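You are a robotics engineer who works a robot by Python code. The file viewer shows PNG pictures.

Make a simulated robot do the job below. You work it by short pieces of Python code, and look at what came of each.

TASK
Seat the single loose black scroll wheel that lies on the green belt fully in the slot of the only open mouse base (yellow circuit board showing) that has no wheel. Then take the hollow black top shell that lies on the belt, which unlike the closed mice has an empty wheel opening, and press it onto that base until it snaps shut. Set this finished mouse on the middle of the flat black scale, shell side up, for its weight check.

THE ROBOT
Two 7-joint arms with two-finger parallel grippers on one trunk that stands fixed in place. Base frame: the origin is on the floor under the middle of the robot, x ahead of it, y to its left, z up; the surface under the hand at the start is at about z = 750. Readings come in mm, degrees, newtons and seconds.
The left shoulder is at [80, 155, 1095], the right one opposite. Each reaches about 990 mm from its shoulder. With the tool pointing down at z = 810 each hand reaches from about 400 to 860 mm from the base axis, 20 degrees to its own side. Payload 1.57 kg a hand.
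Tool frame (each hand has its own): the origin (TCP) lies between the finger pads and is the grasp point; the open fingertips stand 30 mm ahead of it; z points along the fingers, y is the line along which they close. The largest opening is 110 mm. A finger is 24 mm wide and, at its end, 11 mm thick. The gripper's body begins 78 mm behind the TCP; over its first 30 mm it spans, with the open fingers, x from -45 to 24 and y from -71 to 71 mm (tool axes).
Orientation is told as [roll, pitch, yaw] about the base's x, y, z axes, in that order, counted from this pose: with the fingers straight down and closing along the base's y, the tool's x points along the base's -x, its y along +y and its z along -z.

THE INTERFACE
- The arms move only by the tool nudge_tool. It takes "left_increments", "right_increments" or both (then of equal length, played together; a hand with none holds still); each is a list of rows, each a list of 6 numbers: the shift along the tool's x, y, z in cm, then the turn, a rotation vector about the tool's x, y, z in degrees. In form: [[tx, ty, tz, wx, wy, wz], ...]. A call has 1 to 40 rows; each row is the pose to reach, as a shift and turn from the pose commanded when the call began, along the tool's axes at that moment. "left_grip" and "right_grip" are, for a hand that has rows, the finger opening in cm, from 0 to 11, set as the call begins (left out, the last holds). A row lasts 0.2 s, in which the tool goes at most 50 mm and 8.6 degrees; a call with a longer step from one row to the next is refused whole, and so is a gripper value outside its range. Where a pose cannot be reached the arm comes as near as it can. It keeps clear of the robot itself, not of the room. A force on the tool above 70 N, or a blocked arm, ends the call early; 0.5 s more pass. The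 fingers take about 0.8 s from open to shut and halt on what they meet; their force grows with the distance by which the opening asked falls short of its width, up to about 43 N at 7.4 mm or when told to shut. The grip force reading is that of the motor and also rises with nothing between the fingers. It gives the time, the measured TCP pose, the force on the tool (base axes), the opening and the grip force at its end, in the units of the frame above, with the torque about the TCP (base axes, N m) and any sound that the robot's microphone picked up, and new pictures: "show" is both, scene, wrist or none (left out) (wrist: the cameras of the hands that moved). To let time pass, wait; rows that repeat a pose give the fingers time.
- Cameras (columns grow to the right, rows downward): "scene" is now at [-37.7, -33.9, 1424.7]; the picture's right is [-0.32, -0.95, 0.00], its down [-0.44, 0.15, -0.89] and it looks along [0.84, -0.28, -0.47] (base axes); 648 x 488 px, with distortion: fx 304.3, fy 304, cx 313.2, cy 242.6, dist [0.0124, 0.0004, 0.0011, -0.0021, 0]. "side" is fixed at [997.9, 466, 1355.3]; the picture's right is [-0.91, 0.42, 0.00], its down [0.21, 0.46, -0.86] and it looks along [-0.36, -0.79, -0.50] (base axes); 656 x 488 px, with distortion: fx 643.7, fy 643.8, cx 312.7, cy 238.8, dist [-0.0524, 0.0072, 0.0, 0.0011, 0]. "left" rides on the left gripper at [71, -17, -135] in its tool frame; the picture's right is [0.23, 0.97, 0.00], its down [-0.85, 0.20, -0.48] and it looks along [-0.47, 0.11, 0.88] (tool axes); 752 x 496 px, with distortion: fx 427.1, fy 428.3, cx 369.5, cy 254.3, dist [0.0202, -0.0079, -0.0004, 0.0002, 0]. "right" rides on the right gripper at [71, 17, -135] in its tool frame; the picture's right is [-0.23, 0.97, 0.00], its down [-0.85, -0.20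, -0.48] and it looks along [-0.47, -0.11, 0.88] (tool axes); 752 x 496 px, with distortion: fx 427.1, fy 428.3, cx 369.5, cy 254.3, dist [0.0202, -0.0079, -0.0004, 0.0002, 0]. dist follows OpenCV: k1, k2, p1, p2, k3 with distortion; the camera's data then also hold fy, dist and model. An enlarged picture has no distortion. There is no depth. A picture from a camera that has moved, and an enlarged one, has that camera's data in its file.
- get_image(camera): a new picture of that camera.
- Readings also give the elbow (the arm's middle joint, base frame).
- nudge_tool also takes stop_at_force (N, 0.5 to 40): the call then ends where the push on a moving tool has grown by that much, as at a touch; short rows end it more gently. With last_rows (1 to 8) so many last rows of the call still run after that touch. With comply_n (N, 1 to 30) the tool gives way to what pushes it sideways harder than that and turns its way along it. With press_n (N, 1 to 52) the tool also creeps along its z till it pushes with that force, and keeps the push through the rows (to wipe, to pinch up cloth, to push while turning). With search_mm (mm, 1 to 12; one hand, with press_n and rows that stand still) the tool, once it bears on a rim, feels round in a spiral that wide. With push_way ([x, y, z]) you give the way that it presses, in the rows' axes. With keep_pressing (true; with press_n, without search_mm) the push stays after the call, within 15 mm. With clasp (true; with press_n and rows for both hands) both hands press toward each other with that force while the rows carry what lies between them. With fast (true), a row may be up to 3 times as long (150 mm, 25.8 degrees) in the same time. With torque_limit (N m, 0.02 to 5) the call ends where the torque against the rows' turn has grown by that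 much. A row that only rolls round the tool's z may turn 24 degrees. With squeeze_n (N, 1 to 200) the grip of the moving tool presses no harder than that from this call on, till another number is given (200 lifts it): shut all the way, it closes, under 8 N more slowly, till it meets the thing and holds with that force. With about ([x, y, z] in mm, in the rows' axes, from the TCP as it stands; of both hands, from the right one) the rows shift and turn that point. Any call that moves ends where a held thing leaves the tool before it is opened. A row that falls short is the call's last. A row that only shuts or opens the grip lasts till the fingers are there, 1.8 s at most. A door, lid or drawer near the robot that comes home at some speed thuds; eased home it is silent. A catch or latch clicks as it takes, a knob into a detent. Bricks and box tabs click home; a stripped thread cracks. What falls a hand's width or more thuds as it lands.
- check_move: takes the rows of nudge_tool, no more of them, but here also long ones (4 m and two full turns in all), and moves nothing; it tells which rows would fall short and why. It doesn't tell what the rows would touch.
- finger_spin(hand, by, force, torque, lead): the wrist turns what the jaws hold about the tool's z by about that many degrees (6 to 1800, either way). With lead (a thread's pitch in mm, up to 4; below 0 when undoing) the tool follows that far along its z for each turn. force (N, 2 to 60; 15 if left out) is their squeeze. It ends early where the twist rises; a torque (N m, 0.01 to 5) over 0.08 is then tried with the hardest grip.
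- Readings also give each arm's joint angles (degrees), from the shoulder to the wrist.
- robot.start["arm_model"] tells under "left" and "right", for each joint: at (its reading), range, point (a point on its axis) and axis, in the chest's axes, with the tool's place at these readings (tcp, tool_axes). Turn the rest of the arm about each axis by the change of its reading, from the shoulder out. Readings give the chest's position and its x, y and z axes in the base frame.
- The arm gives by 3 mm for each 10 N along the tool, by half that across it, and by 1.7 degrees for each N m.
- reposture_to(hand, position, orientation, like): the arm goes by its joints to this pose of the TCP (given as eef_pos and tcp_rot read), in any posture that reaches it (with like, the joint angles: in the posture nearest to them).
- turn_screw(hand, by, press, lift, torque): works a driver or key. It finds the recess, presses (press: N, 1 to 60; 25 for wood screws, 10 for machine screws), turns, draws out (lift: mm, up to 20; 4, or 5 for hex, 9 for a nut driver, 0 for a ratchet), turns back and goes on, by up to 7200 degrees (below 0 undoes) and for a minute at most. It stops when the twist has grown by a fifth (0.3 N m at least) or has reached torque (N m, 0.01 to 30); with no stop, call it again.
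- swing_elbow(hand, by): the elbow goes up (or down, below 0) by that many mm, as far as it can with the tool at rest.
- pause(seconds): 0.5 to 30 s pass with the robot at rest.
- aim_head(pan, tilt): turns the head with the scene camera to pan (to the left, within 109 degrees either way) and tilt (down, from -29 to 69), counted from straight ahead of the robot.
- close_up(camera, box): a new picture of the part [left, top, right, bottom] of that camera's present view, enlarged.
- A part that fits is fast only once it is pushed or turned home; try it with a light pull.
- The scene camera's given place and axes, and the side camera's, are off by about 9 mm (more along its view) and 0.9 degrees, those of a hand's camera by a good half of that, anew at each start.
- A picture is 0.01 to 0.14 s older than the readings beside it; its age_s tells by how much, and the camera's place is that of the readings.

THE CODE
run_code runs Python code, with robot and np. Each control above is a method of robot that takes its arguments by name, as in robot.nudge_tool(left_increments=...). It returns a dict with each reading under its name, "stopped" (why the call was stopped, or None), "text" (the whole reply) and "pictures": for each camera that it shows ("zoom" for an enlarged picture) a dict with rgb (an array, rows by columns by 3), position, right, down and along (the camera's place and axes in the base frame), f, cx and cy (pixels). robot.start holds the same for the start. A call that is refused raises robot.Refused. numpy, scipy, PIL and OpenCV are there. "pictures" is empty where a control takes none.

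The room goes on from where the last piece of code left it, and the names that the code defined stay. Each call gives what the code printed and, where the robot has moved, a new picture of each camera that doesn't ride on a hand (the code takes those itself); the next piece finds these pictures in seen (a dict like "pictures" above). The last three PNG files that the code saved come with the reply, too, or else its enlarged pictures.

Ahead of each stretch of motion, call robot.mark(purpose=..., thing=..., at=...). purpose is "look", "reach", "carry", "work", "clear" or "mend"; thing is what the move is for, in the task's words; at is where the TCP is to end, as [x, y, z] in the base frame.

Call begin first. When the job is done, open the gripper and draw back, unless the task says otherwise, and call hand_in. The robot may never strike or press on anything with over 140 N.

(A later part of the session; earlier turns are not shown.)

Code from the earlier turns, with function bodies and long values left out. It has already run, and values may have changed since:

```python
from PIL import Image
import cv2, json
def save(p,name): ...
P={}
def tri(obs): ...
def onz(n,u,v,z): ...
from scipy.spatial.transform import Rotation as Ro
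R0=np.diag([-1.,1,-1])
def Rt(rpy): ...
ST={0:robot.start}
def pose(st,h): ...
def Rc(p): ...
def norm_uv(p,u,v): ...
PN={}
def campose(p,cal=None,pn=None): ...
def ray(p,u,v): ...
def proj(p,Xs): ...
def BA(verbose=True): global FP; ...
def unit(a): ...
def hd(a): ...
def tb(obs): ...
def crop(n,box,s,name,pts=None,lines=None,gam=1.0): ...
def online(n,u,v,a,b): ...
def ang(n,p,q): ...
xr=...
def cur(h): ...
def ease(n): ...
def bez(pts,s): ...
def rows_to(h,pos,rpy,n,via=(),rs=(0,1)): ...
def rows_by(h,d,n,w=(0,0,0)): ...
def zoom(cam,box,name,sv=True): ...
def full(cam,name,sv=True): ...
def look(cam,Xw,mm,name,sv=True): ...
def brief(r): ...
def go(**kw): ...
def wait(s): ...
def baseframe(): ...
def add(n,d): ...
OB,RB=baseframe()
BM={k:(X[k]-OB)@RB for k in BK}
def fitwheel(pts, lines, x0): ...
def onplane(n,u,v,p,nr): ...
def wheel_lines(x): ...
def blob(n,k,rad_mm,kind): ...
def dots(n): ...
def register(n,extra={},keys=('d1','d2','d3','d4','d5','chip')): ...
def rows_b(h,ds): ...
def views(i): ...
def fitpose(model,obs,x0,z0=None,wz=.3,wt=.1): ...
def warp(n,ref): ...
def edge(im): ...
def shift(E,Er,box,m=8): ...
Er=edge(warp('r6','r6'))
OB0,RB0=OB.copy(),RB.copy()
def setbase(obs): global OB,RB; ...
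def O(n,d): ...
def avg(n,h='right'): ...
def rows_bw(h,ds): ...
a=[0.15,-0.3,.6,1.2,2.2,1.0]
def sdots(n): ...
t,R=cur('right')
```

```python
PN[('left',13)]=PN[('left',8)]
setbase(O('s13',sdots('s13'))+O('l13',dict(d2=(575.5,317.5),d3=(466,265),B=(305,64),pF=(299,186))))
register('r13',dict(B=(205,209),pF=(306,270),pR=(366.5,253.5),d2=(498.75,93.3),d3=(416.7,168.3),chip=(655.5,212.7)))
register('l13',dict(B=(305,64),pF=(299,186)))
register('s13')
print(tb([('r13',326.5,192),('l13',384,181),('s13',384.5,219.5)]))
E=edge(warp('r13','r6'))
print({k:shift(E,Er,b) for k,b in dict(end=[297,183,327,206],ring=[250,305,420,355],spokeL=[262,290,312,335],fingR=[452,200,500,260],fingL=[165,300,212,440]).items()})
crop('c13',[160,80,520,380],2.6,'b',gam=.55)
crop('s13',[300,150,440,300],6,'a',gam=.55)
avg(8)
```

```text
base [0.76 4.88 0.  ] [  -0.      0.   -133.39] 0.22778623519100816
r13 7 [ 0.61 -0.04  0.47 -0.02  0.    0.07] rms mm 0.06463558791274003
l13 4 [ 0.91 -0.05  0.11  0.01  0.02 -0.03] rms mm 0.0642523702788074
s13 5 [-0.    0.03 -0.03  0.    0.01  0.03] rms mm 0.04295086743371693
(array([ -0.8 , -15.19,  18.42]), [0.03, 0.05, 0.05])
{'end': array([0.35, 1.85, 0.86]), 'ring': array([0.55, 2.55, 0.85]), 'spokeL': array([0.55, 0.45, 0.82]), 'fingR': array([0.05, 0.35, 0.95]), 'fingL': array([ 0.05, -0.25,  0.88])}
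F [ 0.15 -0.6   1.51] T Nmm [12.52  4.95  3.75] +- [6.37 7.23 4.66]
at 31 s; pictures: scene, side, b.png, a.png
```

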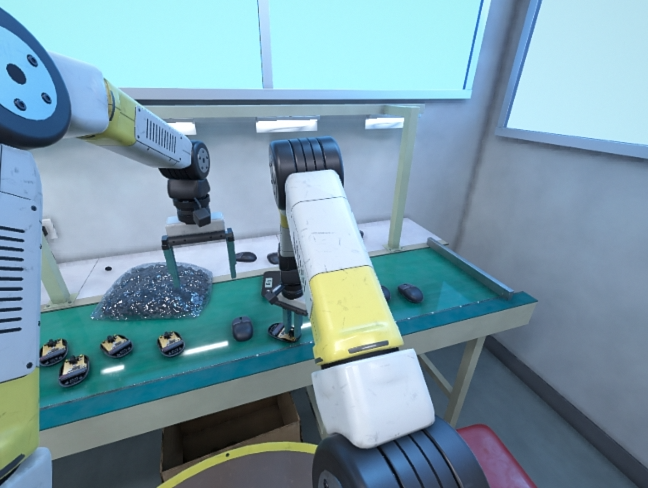

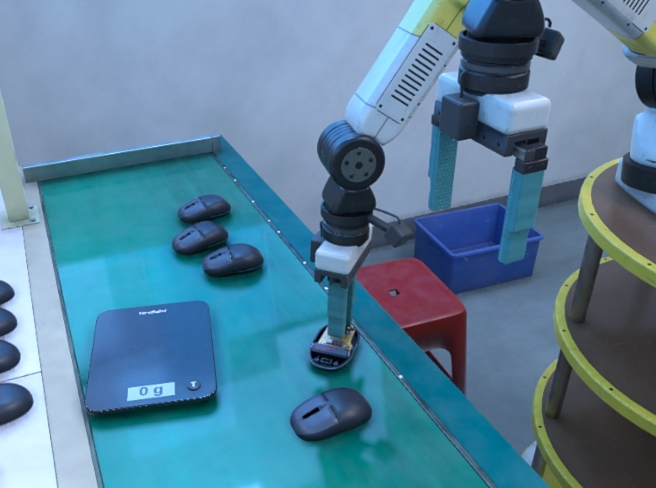

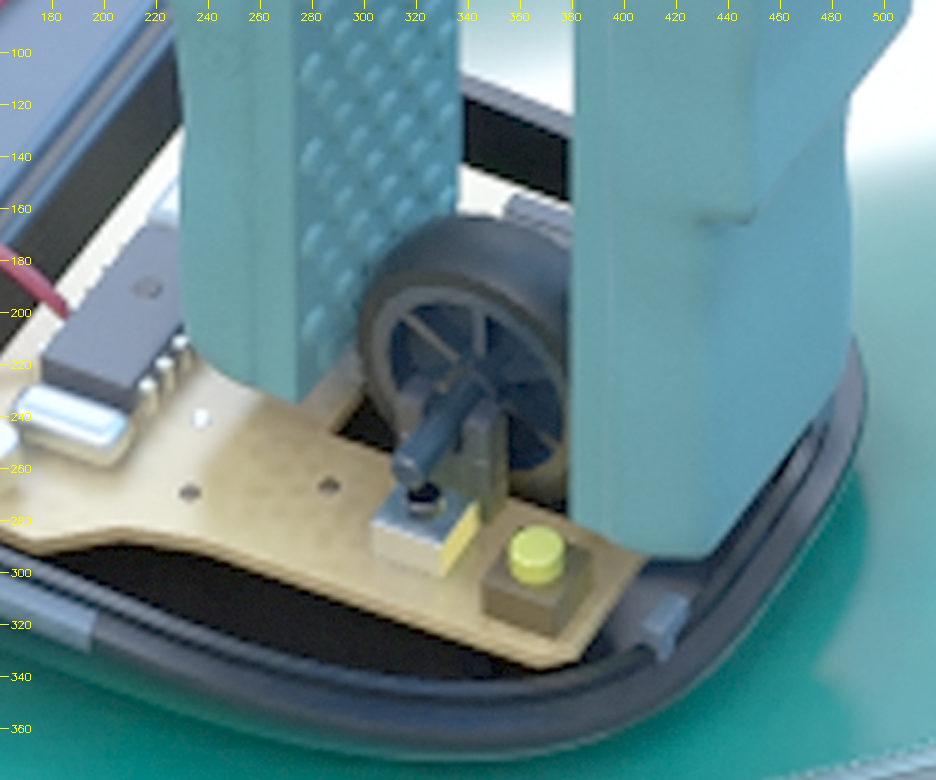

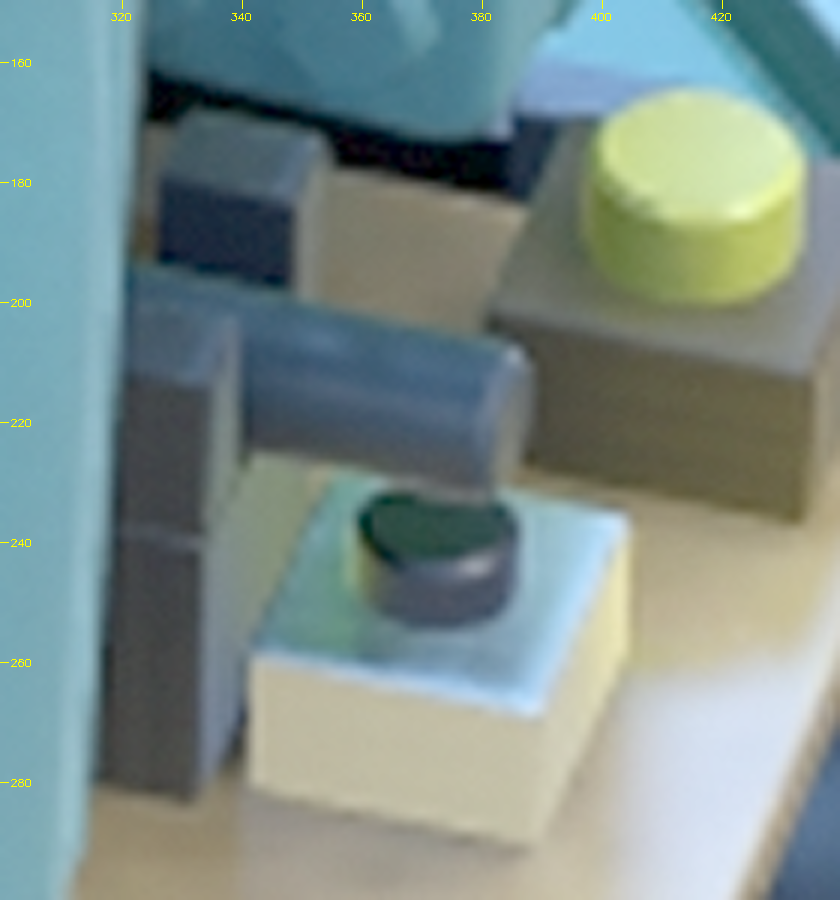

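```python
c=OB+RB@[9,12,15]
look('right',c,40,'r14',False); look('side',c,70,'s14',False); look('left',c,50,'l14',False)
for cam in ['right','left','side']: PN[(cam,14)]=PN[(cam,13)]
def box(u0,u1,v0,v1,z0,z1):
    W=lambda *a: OB+RB@np.array(a,float)
    return [[W(u0,v0,z),W(u1,v0,z),W(u1,v1,z),W(u0,v1,z),W(u0,v0,z)] for z in (z0,z1)]
crop('r14',[100,0,652,496],1.8,'r',gam=.6); crop('s14',[150,80,450,380],3,'s',gam=.6); crop('l14',[200,80,600,450],2.2,'l',gam=.6)
```

```text
at 31 s; pictures: r.png, s.png, l.png
```

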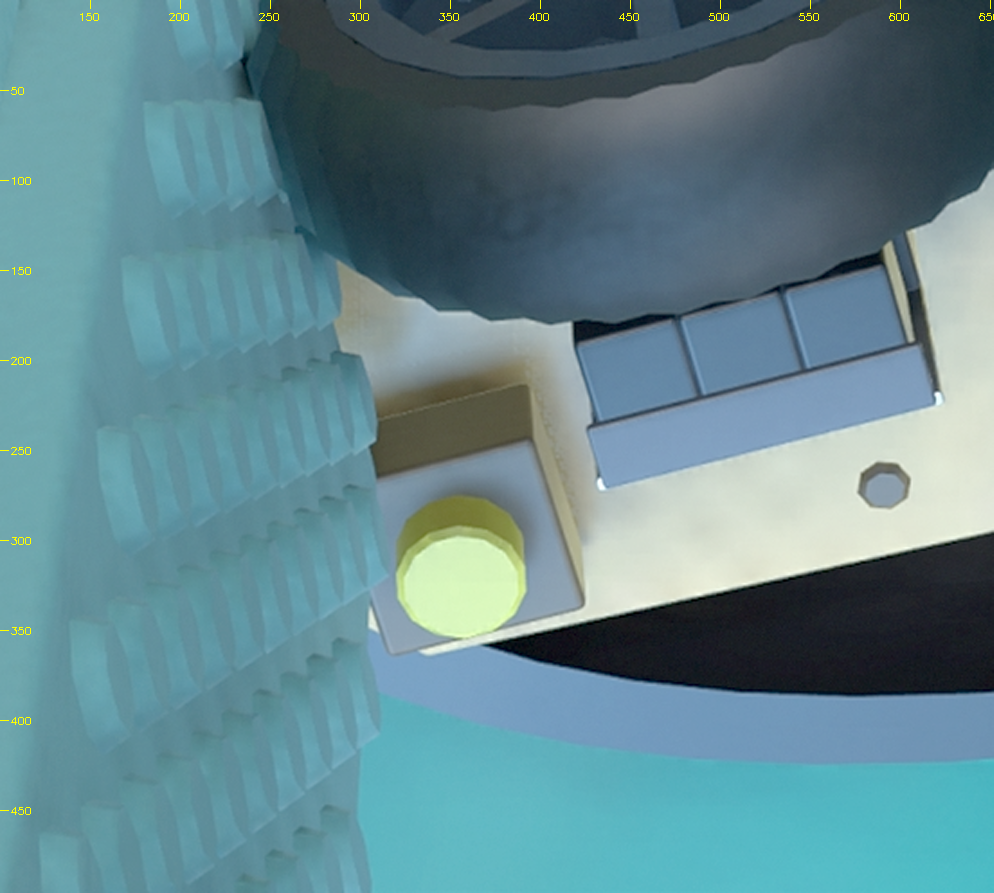

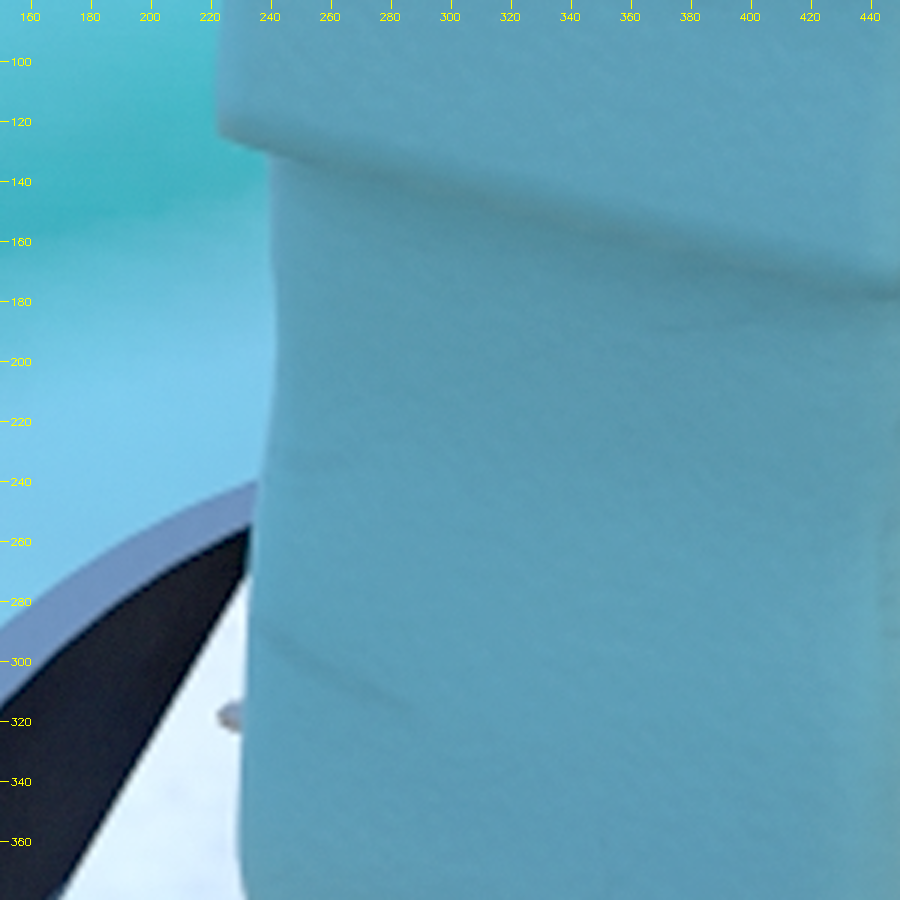

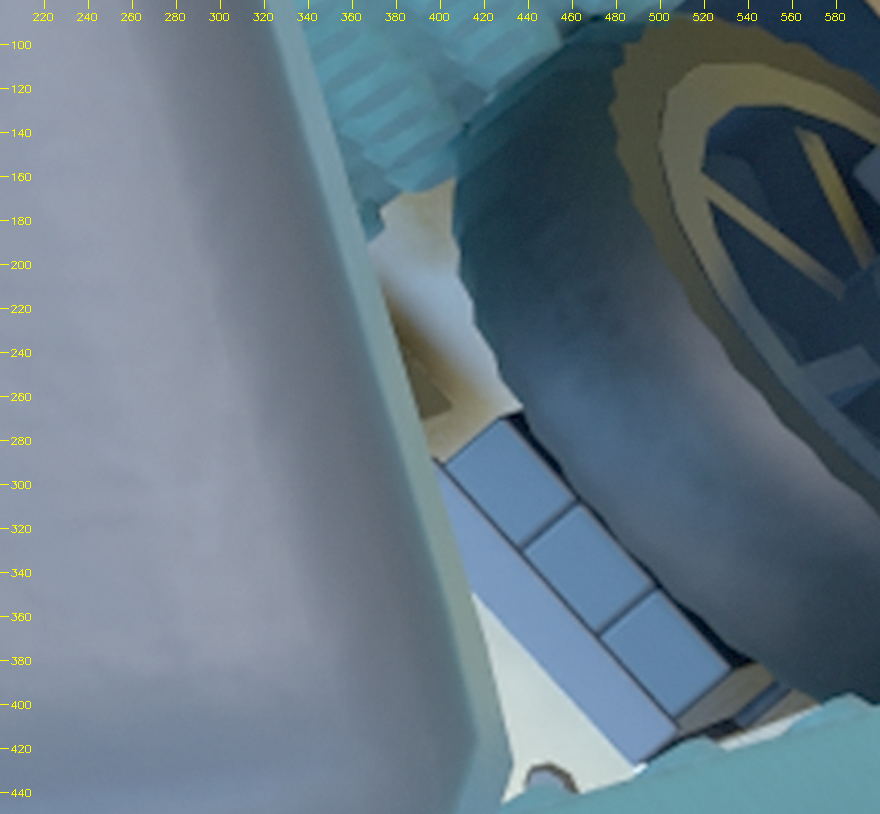

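```python
def reuv(n,uv,m): a,b=P[n],P[m]; return ((np.array(uv)-[a['cx'],a['cy']])/a['f']*b['f']+[b['cx'],b['cy']])
def axle_uv(m,z):
    pts=[(onz(m,*reuv('r11',uv,m),OB[2]+z)-OB)@RB for uv in [(314.5,79),(346.5,215.5),(210.5,258),(486.5,198)]]
    e,h,a,b=pts; yaw1=np.degrees(np.arctan2(h[0]-e[0],h[1]-e[1])); yaw2=np.degrees(np.arctan2(b[1]-a[1],a[0]-b[0]))
    print(m,'end',e,'hub',h,'ringc',(a+b)/2,'yaw',yaw1,yaw2,'stub u',h[0]+11.2*np.radians((yaw1+yaw2)/2))
axle_uv('r13',18.4)
for uv,z in [((477,177),22.85),((534,159),22.85),((397,245),14.2),((425,335),14.2),((318,364),14.2),((309,235),18),((315,310),18)]: print(uv,(onz('r14',*uv,OB[2]+z)-OB)@RB)
print('B box top',tb([('r13',165,178),('l13',266,53)]),tb([('r13',229,163),('l13',361,76),('s13',435,211)]),tb([('r13',246,221),('l13',318,110),('s13',381,202)]))
avg(16)
```

```text
r13 end [ -0.86 -15.28  18.4 ] hub [-0.37 -5.71 18.4 ] ringc [-0.23 -4.83 18.4 ] yaw 2.9334315544077914 2.6373850932620413 stub u 0.1765964311276137
(477, 177) [ 1.38  5.31 22.85]
(534, 159) [-1.62  5.12 22.85]
(397, 245) [ 7.32 12.88 14.2 ]
(425, 335) [ 7.35 18.75 14.2 ]
(318, 364) [13.42 18.87 14.2 ]
(309, 235) [11.09  8.85 18.  ]
(315, 310) [12.05 13.31 18.  ]
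B box top (array([  4.6 , -37.87,  65.63]), [0.63, 0.63]) (array([  7.23, -18.66,  14.52]), [0.16, 0.24, 0.11]) (array([  7.47, -12.63,  13.97]), [0.04, 0.05, 0.02])
F [-0.04  0.01  1.32] T Nmm [-6.76 -4.67 10.  ] +- [5.72 5.17 4.15]
at 39 s; pictures: scene, side
```

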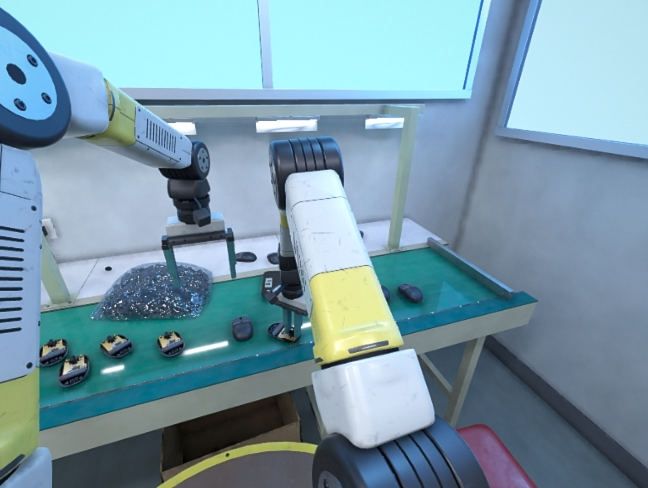

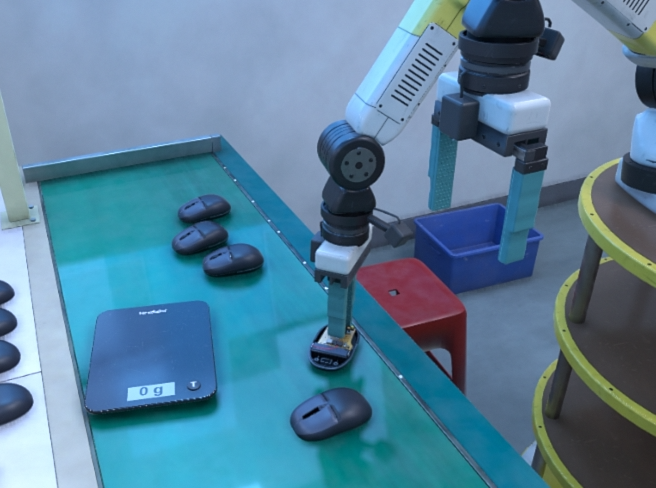

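```python
def mk(OBx,RBx):
    W=lambda *a: OBx+RBx@np.array(a,float); th=np.linspace(0,2*np.pi,40)
    circ=lambda u,v,z,r:[W(u+r*np.cos(t),v,z+r*np.sin(t)) for t in th]
    return W,circ
W,circ=mk(OB0,RB0)
def face(n,uv,v): return (onplane(n,*uv,OB0+RB0@[0,v,0],RB0[:,1])-OB0)@RB0
print('lslot disc',face('lslot',(290,305.5),5.0),face('lslot',(290,305.5),4.8),'ledge',face('lslot',(258,253),5),face('lslot',(336,350),5),'top',face('lslot',(226,267),5),'bot',face('lslot',(289,240),5))
print('sslot disc',face('sslot',(256.5,195),5.0),face('sslot',(256.5,195),4.8),'ledge',face('sslot',(239,235),5),'top',face('sslot',(240.5,184),5),'bot',face('sslot',(237,283),5))
def rectify(n,OBx,RBx,v,name,u=(-7,7),z=(9,25),s=40,gam=.55):
    uu,zz=np.meshgrid(np.arange(u[0],u[1],1/s),np.arange(z[1],z[0],-1/s))
    q=proj(P[n],OBx+np.stack([uu.ravel(),np.full(uu.size,v),zz.ravel()],1)@RBx.T).astype(np.float32)
    im=cv2.remap(np.asarray(P[n]['rgb']).astype(np.uint8),q[:,0].reshape(uu.shape),q[:,1].reshape(uu.shape),cv2.INTER_CUBIC)
    im=(255*(im/255.)**gam).astype(np.uint8)
    for k in range(int(z[0])+1,int(z[1])):
        y=int((z[1]-k)*s); cv2.line(im,(0,y),(14,y),(255,0,0),1); cv2.putText(im,str(k),(16,y+4),0,.4,(255,0,0),1); x=int(-u[0]*s); cv2.line(im,(x-5,y),(x+5,y),(255,0,0),1); cv2.line(im,(x,y-3),(x,y+3),(255,0,0),1)
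    return im
Image.fromarray(np.hstack([rectify('lslot',OB0,RB0,5.0,''),rectify('cb',OB0,RB0,5.0,'')])).save('a.png')
Image.fromarray(np.hstack([rectify('lslot',OB0,RB0,-10.35,''),rectify('r13',OB,RB,-10.35,'')])).save('b.png')
def rectu(n,OBx,RBx,u0,k,v=(-19,10),z=(8,31),s=30,gam=.55):
    vv,zz=np.meshgrid(np.arange(v[0],v[1],1/s),np.arange(z[1],z[0],-1/s))
    q=proj(P[n],OBx+np.stack([u0+k*vv.ravel(),vv.ravel(),zz.ravel()],1)@RBx.T).astype(np.float32)
    im=cv2.remap(np.asarray(P[n]['rgb']).astype(np.uint8),q[:,0].reshape(vv.shape),q[:,1].reshape(vv.shape),cv2.INTER_CUBIC)
    im=(255*(im/255.)**gam).astype(np.uint8)
    for kk in range(int(z[0])+1,int(z[1])):
        y=int((z[1]-kk)*s); cv2.putText(im,str(kk),(2,y+4),0,.4,(255,0,0),1)
        for j in range(int(v[0])+1,int(v[1])): cv2.circle(im,(int((j-v[0])*s),y),1,(255,0,0),-1)
    for j in range(int(v[0])+1,int(v[1]),2): cv2.putText(im,str(j),(int((j-v[0])*s)-10,12),0,.4,(255,0,0),1)
    return im
xr3,e=fitpose(BM,O('lref3',dict(A=(535,342),B=(210,383),bF=(222,282),bC=(348,108),d1=(558,200),d2=(169,102),d3=(228,177),d4=(434,50),d5=(531,38),sRF=(277,143),sRE=(402,127),pF=(282,330),pR=(278,283))),xr)
Image.fromarray(np.vstack([rectu('s13',OB,RB,-0.1,0.048,z=(13,24),v=(-18,0),s=50),rectu('lref3',xr3[:3],Ro.from_euler('xyz',xr3[3:],degrees=True).as_matrix(),0,0,z=(13,24),v=(-18,0),s=50)])).save('c.png')
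```

```text
lslot disc [ 0.04  5.   18.19] [-0.01  4.8  18.57] ledge [ 4.72  5.   16.66] [-4.48  5.   16.88] top [ 4.5  5.  22.6] bot [ 4.9   5.   10.82]
sslot disc [ 0.35  5.   18.06] [-0.23  4.8  18.54] ledge [-4.71  5.   16.78] top [-4.58  5.   23.  ] bot [-5.    5.   11.03]
at 39 s; pictures: a.png, b.png, c.png
```

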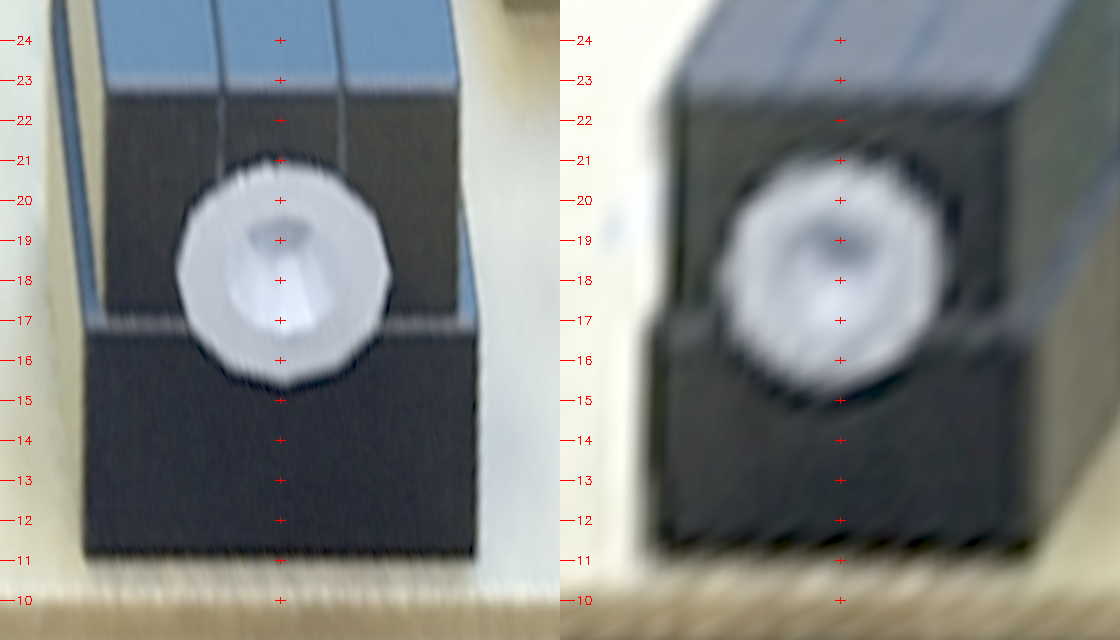

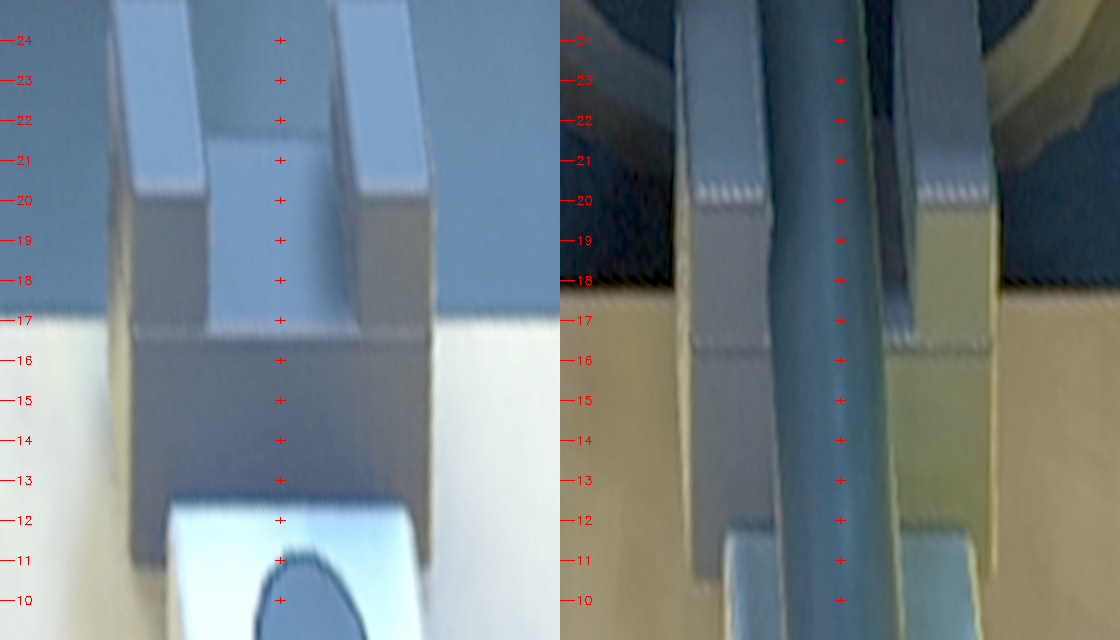

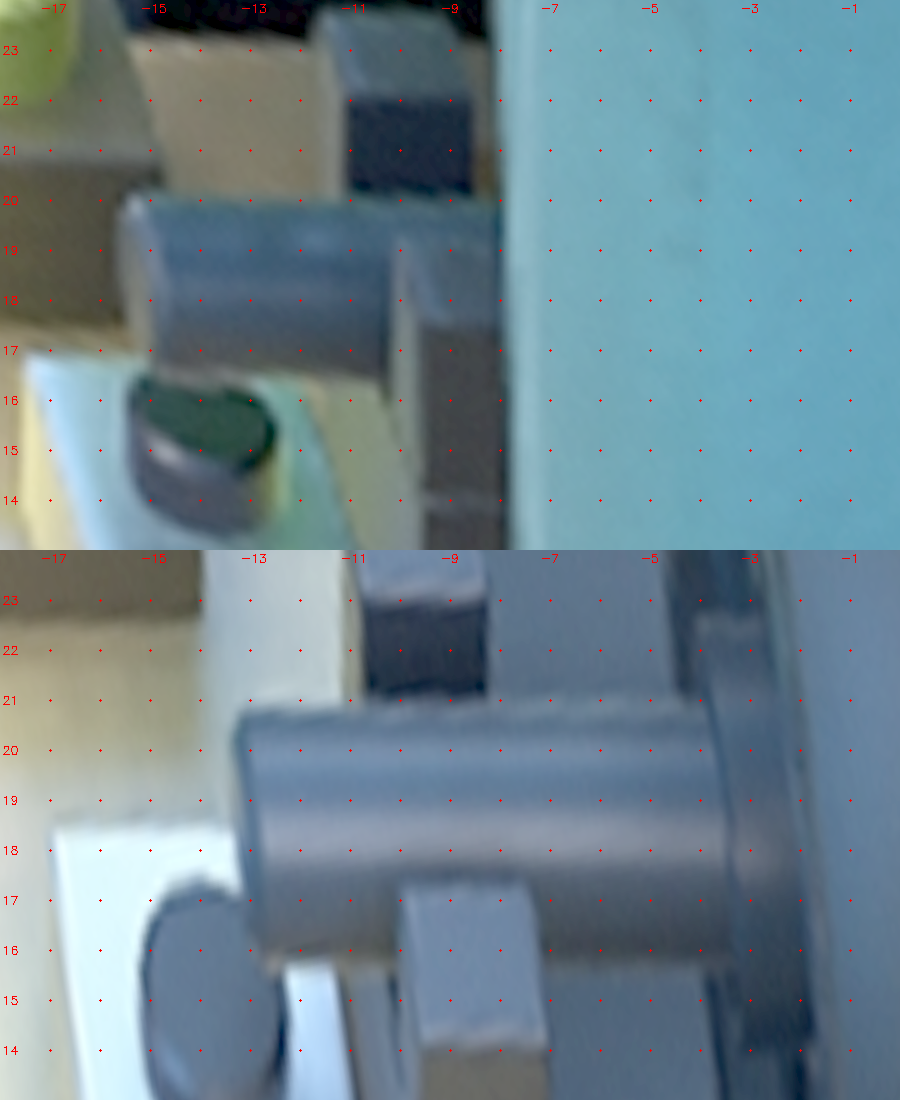

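```python
a=np.array([0.0,-0.4,.2,1.9,0,2.4])
r=go(right_increments=rows_bw('right',[a*[1,1,1,.3,.3,.3],a*[1,1,1,.75,.75,.75],a,a,a]),about=[9.5,0,27.7])
i=len(ST)-1; print(i)
views(i)
```

```text
time: 40.9
left_eef_pos: [605.6, 9.1, 1056.0]
left_tcp_rot: [0.1, 0.1, 0.0]
left_ft_force: [-0.3, -0.5, 0.4]
left_mean force: [0.14, 0.08, -0.34]
left_torque: [-0.03, 0.01, -0.01]
left_finger_gap: 109.9
left_grasp_force: 0.0
left_joint angles: [-18.5, 30.0, 0.2, 89.8, -9.9, 63.4, 23.4]
right_eef_pos: [647.3, -199.6, 795.6]
right_tcp_rot: [2.0, -3.0, -43.1]
right_ft_force: [-0.8, -0.7, 1.0]
right_mean force: [-0.18, -0.31, -0.07]
right_torque: [0.03, 0.01, -0.01]
right_finger_gap: 22.0
right_grasp_force: 12.1
right_joint angles: [-6.2, 51.4, -16.2, 96.3, 6.6, 29.0, 33.5]
right joints allow a turn about the tool's z of: [170.0, -260.0]
16
r16 d1 [419.06 441.  ] off mm [0.69 0.06]
r16 d2 [512.29  84.74] off mm [0.59 0.18]
r16 d3 [427.07 156.21] off mm [0.59 0.32]
l16 d2 [598.55 315.98] off mm [-0.74  0.77]
l16 d3 [488.57 263.78] off mm [-0.76  0.8 ]
s16 d1 [ 87.82 231.21] off mm [-0.6  0.5]
s16 d2 [363.95 386.13] off mm [-0.47  0.4 ]
s16 d3 [341.08 325.68] off mm [-0.67  0.39]
s16 d4 [135.48 350.58] off mm [-0.52  0.44]
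s16 d5 [ 55.38 333.59] off mm [-0.55  0.46]
s16 chip [208.32 398.15] off mm [-0.5   0.39]
c16 d2 [230.36 274.61] off mm [-0.59 -0.34]
c16 d3 [283.57 271.74] off mm [-0.62 -0.38]
c16 chip [217.26 197.32] off mm [ 0.01 -0.01]
at 41 s; pictures: scene, side, s.png, r.png, l.png
```

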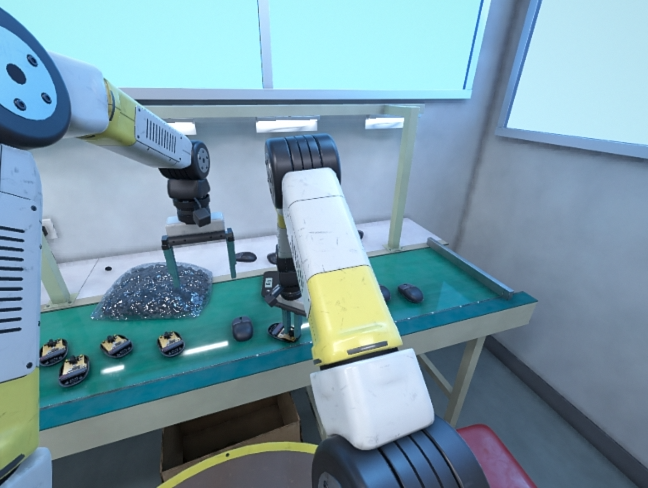

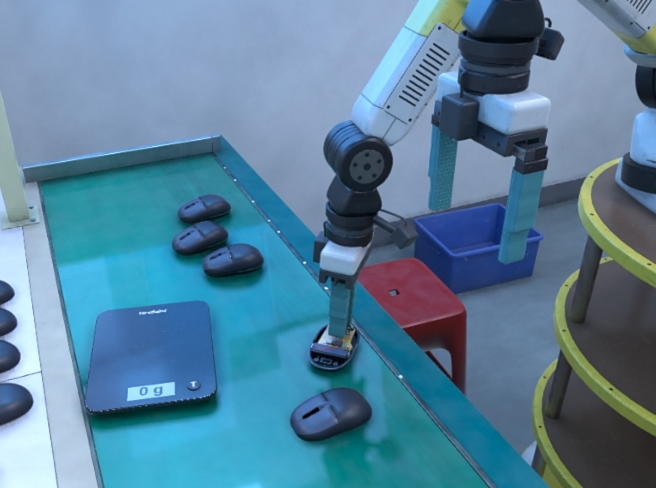

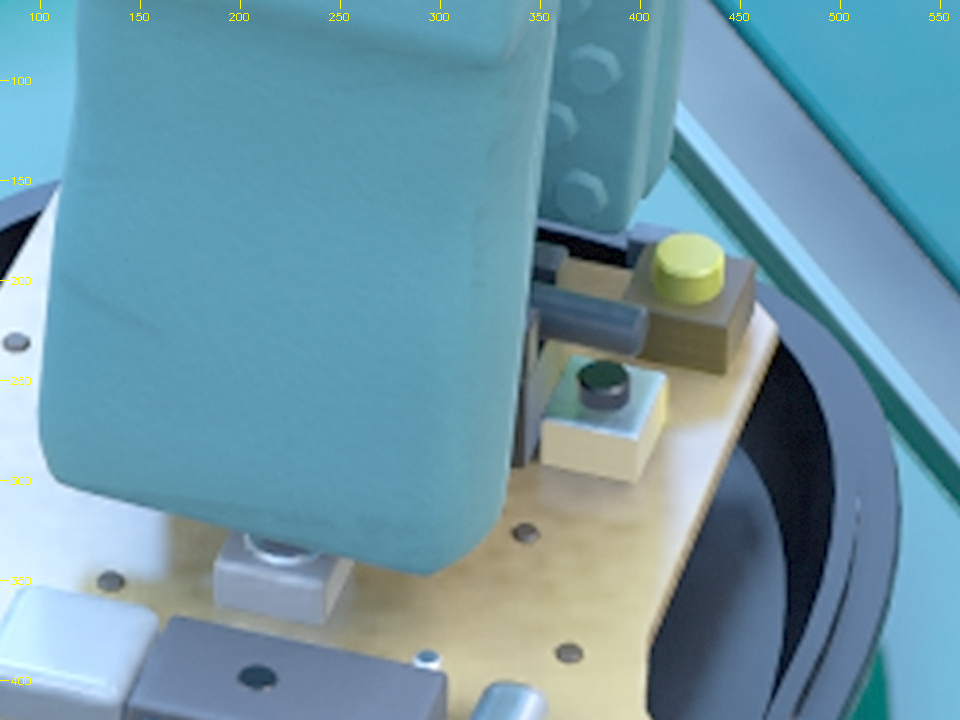

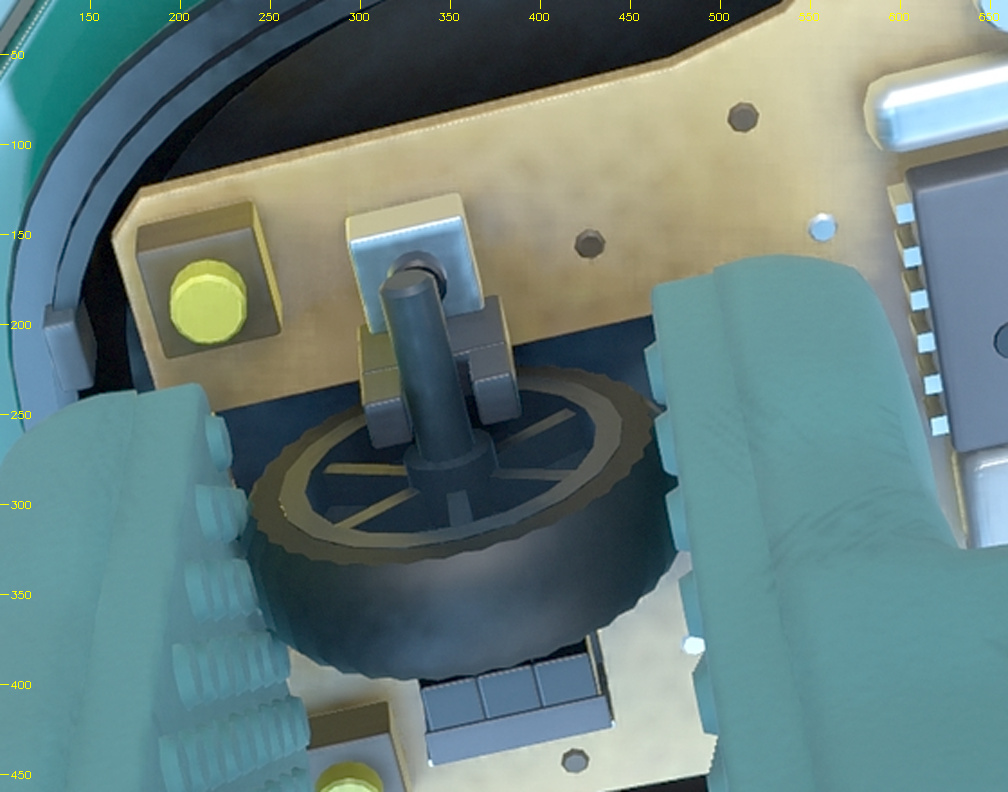

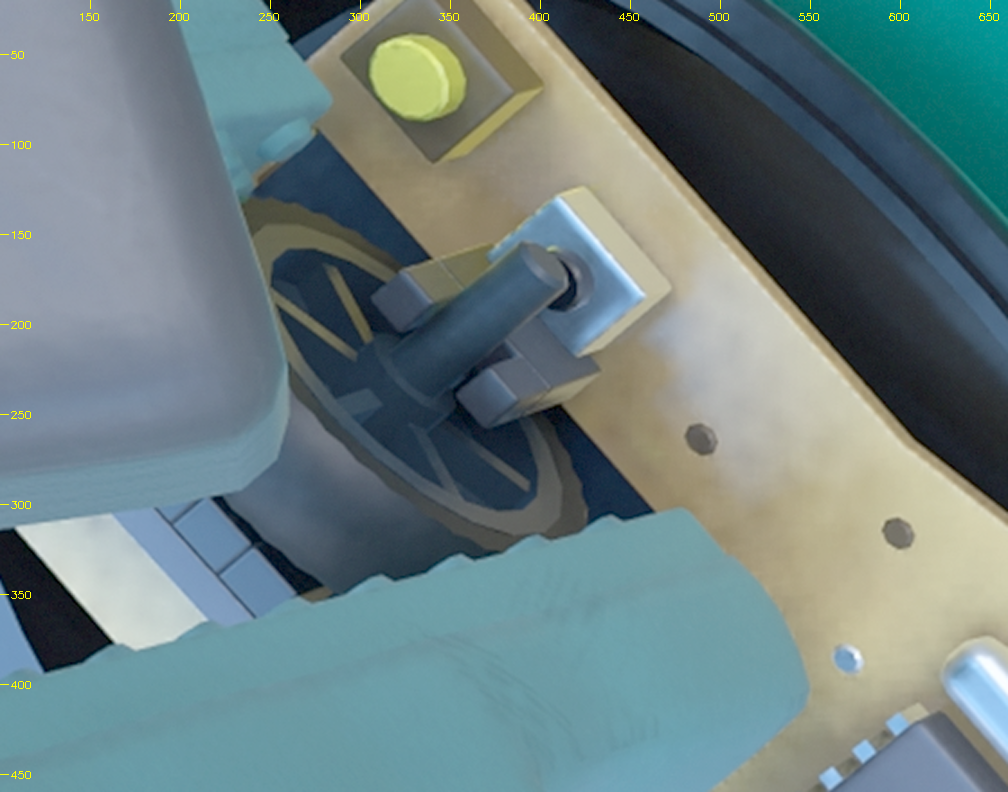

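```python
def update(i):
    PN[('left',i)]=PN[('left',8)]
    setbase(O(f's{i}',sdots(f's{i}'))+O(f'l{i}',sdots(f'l{i}')))
update(16)
register('r16',dict(B=(216,191),pF=(315.5,255),pR=(376,241)))
register('l16',dict(B=(328.5,62.5),pF=(322.5,186)))
register('s16')
e,_=tb([('r16',326,176.5),('l16',403,167),('s16',400,225)]); print(e,_)
axle_uv('r16',e[2])
Image.fromarray(rectu('s16',OB,RB,0.35,0.0,z=(13,24),v=(-18,0),s=50)).save('c.png')
for uv in [(365.5,395),(397,389)]: print((onz('r16',*uv,OB[2]+22.8)-OB)@RB)
```

```text
base [-0.09  5.25  0.  ] [  -0.      0.   -133.16] 0.14336846373477857
r16 6 [ 0.19 -0.12 -0.12 -0.01  0.01  0.04] rms mm 0.04777278562320447
l16 4 [ 0.93 -0.14  0.15  0.01  0.03 -0.07] rms mm 0.05055282996010726
s16 6 [-0.01  0.05 -0.07  0.   -0.    0.  ] rms mm 0.0422130876697917
[  0.21 -15.74  18.54] [0.04, 0.05, 0.01]
r16 end [  0.13 -15.83  18.54] hub [ 0.26 -6.11 18.54] ringc [ 0.36 -5.2  18.54] yaw 0.751353619061216 0.29144457184902645 stub u 0.35778065413547294
[ 1.36  4.89 22.8 ]
[-1.63  4.98 22.8 ]
at 41 s; pictures: c.png
```

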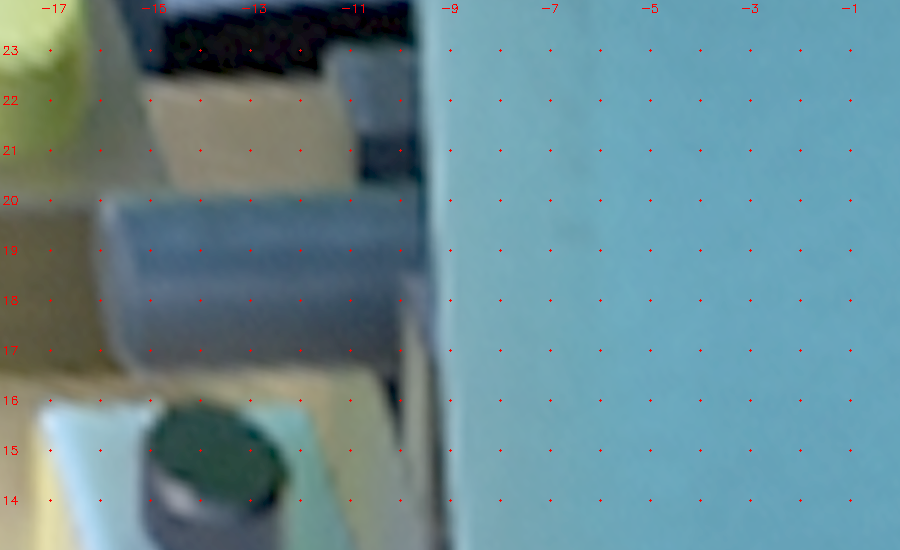

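```python
r=go(right_increments=rows_b('right',[[-.2,0.05,-.1],[-.3,.2,-.15],[-.35,.5,-.15],[-.35,.9,-.15],[-.35,1.4,-.15],[-.35,1.9,-.1],[-.35,2.4,-.05],[-.35,2.9,0],[-.35,3.2,0],[-.35,3.2,0],[-.35,3.2,0]]),stop_at_force=5)
i=len(ST)-1; print(i)
views(i)
```

```text
time: 43.3
left_eef_pos: [605.5, 9.1, 1056.0]
left_tcp_rot: [0.1, 0.1, 0.0]
left_ft_force: [0.4, 0.9, -0.1]
left_mean force: [-0.42, -0.09, 0.1]
left_torque: [0.01, -0.03, 0.0]
left_finger_gap: 109.9
left_grasp_force: 0.0
left_joint angles: [-18.5, 30.0, 0.2, 89.8, -9.9, 63.4, 23.4]
right_eef_pos: [649.5, -202.1, 794.7]
right_tcp_rot: [2.0, -3.0, -43.1]
right_ft_force: [-0.9, 0.0, -0.5]
right_mean force: [-0.23, -0.46, -0.66]
right_torque: [0.0, 0.03, 0.0]
right_finger_gap: 22.0
right_grasp_force: 11.7
right_joint angles: [-5.9, 51.7, -16.2, 95.6, 6.6, 29.4, 33.3]
right joints allow a turn about the tool's z of: [170.0, -260.0]
17
at 43 s; pictures: scene, side, s.png, r.png, l.png
```

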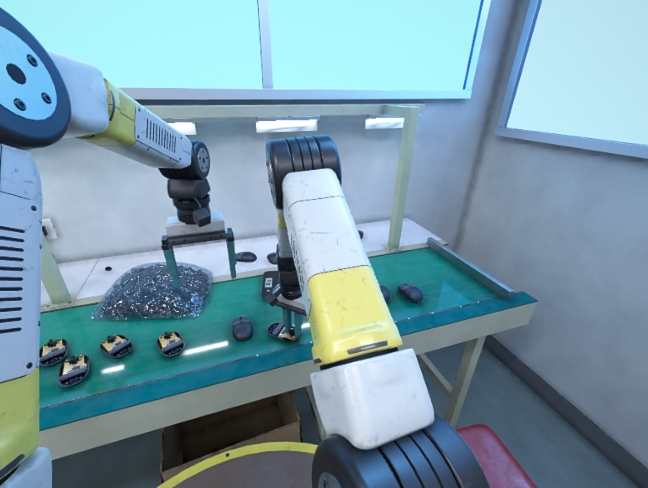

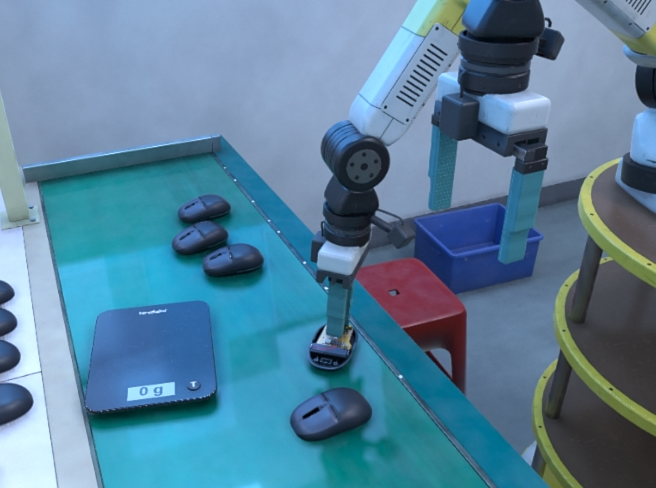

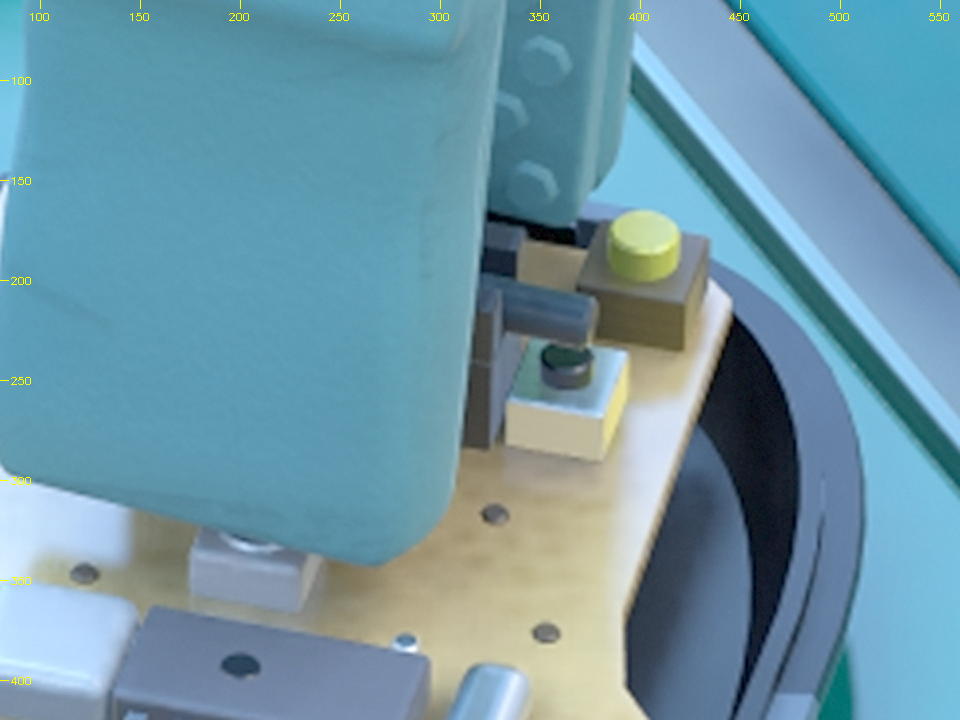

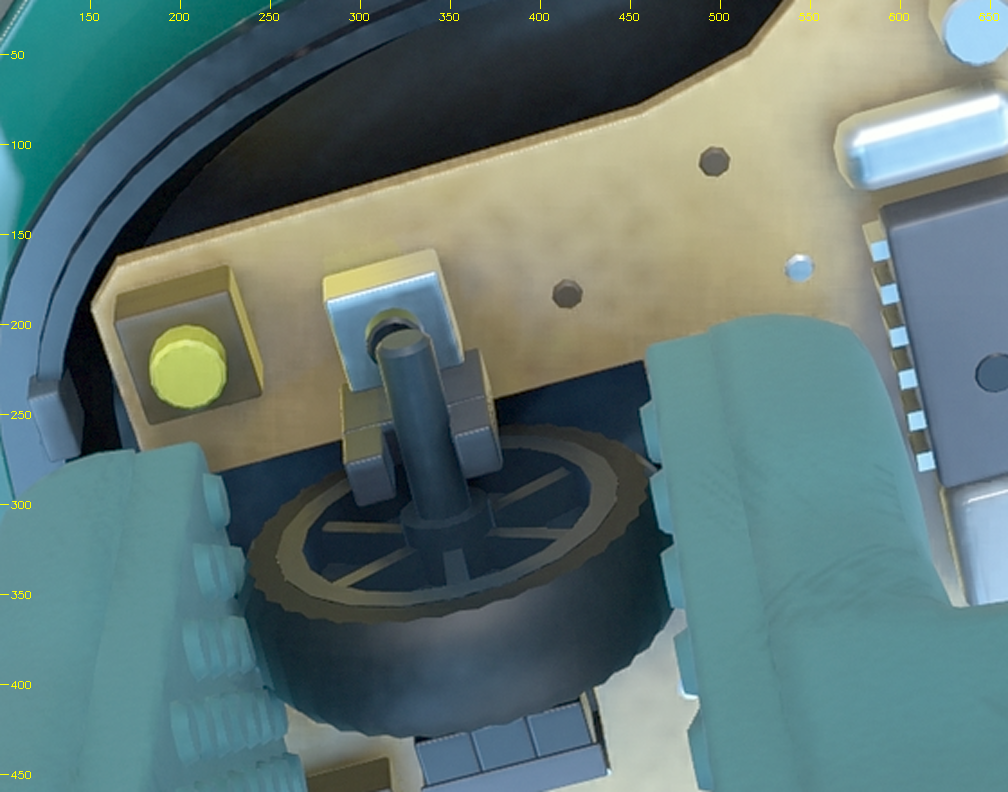

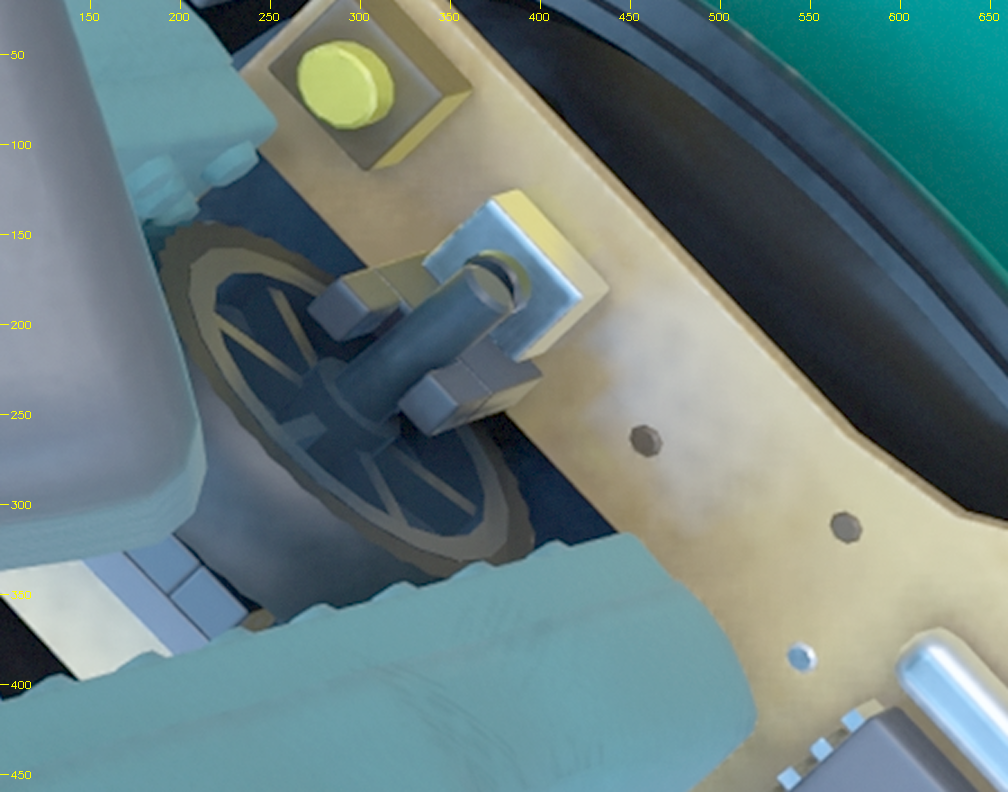

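```python
PN[('left',17)]=PN[('left',8)]
setbase(O('s17',dict(d2=(353,376),d3=(327.5,317),d4=(122.5,346.5),chip=(200.5,392.5)))+O('l17',dict(d2=(570,312.5),d3=(459,264.5))))
update(17)
register('r17',dict(B=(204,226.5),pF=(305,287),pR=(365.5,270.5)))
register('l17',dict(B=(288,67),pF=(287.5,191)))
register('s17')
e,_=tb([('r17',324.5,209.5),('l17',372,180.5),('s17',375.5,220.5)]); print(e,_)
axle_uv('r17',e[2])
print(OB,hd(RB[:,0]))
def toolR(zdir,xhint):
    z=unit(zdir); x=np.array(xhint,float); x=unit(x-z*(x@z)); return np.stack([x,np.cross(z,x),z],1)
def rpy(R): return Ro.from_matrix(R@R0).as_euler('xyz',degrees=True)
for be in (30,35,40,45):
  for ps in (0,15,30):
    b=np.radians(be); Rz=Ro.from_euler('z',ps,degrees=True).as_matrix()
    for sg in (1,-1):
        Rl=RB@Rz@toolR([np.sin(b),0,-np.cos(b)],[sg,0,0])
        tip=OB+RB@[-52,0,2]+sg*12*Rl[:,0]; t=tip-30*Rl[:,2]
        rr=robot.check_move(left_increments=rows_to('left',t,Rl,30,via=[t+[0,60,150]]))
        print(be,ps,sg,t.round(),rpy(Rl).round(),rr['text'][:230].replace('\n',' | '))
```

```text
base [-0.03  8.27  0.  ] [  -0.      0.   -130.83] 0.19984128094279502
base [-0.02  8.35  0.  ] [  -0.      0.   -130.77] 0.19010774741727687
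r17 7 [ 0.61 -0.18  0.25 -0.01  0.01 -0.04] rms mm 0.05406819496451399
l17 4 [ 0.9  -0.08  0.14  0.    0.03 -0.03] rms mm 0.04262990334444834
s17 6 [-0.05  0.07 -0.03  0.    0.    0.02] rms mm 0.04098595012970902
[ -0.75 -15.25  18.35] [0.02, 0.04, 0.05]
r17 end [ -0.83 -15.33  18.35] hub [-0.29 -5.6  18.35] ringc [-0.15 -4.69 18.35] yaw 3.170820242811079 2.6929468906853415 stub u 0.2806869597119139
[ 651.39 -201.92  748.86] -130.768945736623
30 0 1 [ 688. -159.  783.] [ 0. 30. 49.] every row is in reach
30 0 -1 [ 688. -159.  783.] [   0.  -30. -131.] every row is in reach
30 15 1 [ 687. -158.  783.] [ 0. 30. 64.] every row is in reach
30 15 -1 [ 687. -158.  783.] [   0.  -30. -116.] every row is in reach
30 30 1 [ 686. -158.  783.] [ 0. 30. 79.] every row is in reach
30 30 -1 [ 686. -158.  783.] [   0.  -30. -101.] every row is in reach
35 0 1 [ 690. -157.  782.] [-0. 35. 49.] every row is in reach
35 0 -1 [ 690. -157.  782.] [   0.  -35. -131.] every row is in reach
35 15 1 [ 689. -156.  782.] [ 0. 35. 64.] every row is in reach
35 15 -1 [ 689. -156.  782.] [   0.  -35. -116.] every row is in reach
35 30 1 [ 687. -155.  782.] [ 0. 35. 79.] every row is in reach
35 30 -1 [ 687. -155.  782.] [   0.  -35. -101.] every row is in reach
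40 0 1 [ 692. -155.  782.] [-0. 40. 49.] left hand would fall short: row 28, 29, 30 (row 28: the arm is stretched; short by 6.0 mm and 1.0 degrees; no clear posture reaches the last pose from here; it does with the tool turned by [3.0, -13.0, 7.0] degrees about the base 
40 0 -1 [ 692. -155.  782.] [   0.  -40. -131.] left hand would fall short: row 29, 30 (row 29: the arm is stretched; short by 4.0 mm and 1.0 degrees; no clear posture reaches the last pose from here; it does with the tool turned by [3.0, -13.0, 7.0] degrees about the base axes
40 15 1 [ 690. -153.  782.] [ 0. 40. 64.] every row is in reach
40 15 -1 [ 690. -153.  782.] [   0.  -40. -116.] every row is in reach
40 30 1 [ 687. -153.  782.] [ 0. 40. 79.] every row is in reach
40 30 -1 [ 687. -153.  782.] [   0.  -40. -101.] every row is in reach
45 0 1 [ 694. -153.  781.] [ 0. 45. 49.] left hand would fall short: row 24, 25, 26, 27, 28, 29, 30 (row 24: the arm is stretched; short by 7.0 mm and 1.0 degrees; no clear posture reaches the last pose from here; it does with the tool turned by [-14.0, -16.0, 21.0] degr
45 0 -1 [ 694. -153.  781.] [   0.  -45. -131.] left hand would fall short: row 27, 28, 29, 30 (row 27: the arm is stretched; short by 6.0 mm and 2.0 degrees; no clear posture reaches the last pose from here; it does with the tool turned by [6.0, -25.0, 15.0] degrees about the 
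45 15 1 [ 691. -151.  781.] [-0. 45. 64.] every row is in reach
45 15 -1 [ 691. -151.  781.] [   0.  -45. -116.] every row is in reach
45 30 1 [ 688. -150.  781.] [ 0. 45. 79.] every row is in reach
45 30 -1 [ 688. -150.  781.] [   0.  -45. -101.] every row is in reach
at 43 s; pictures: scene, side
```

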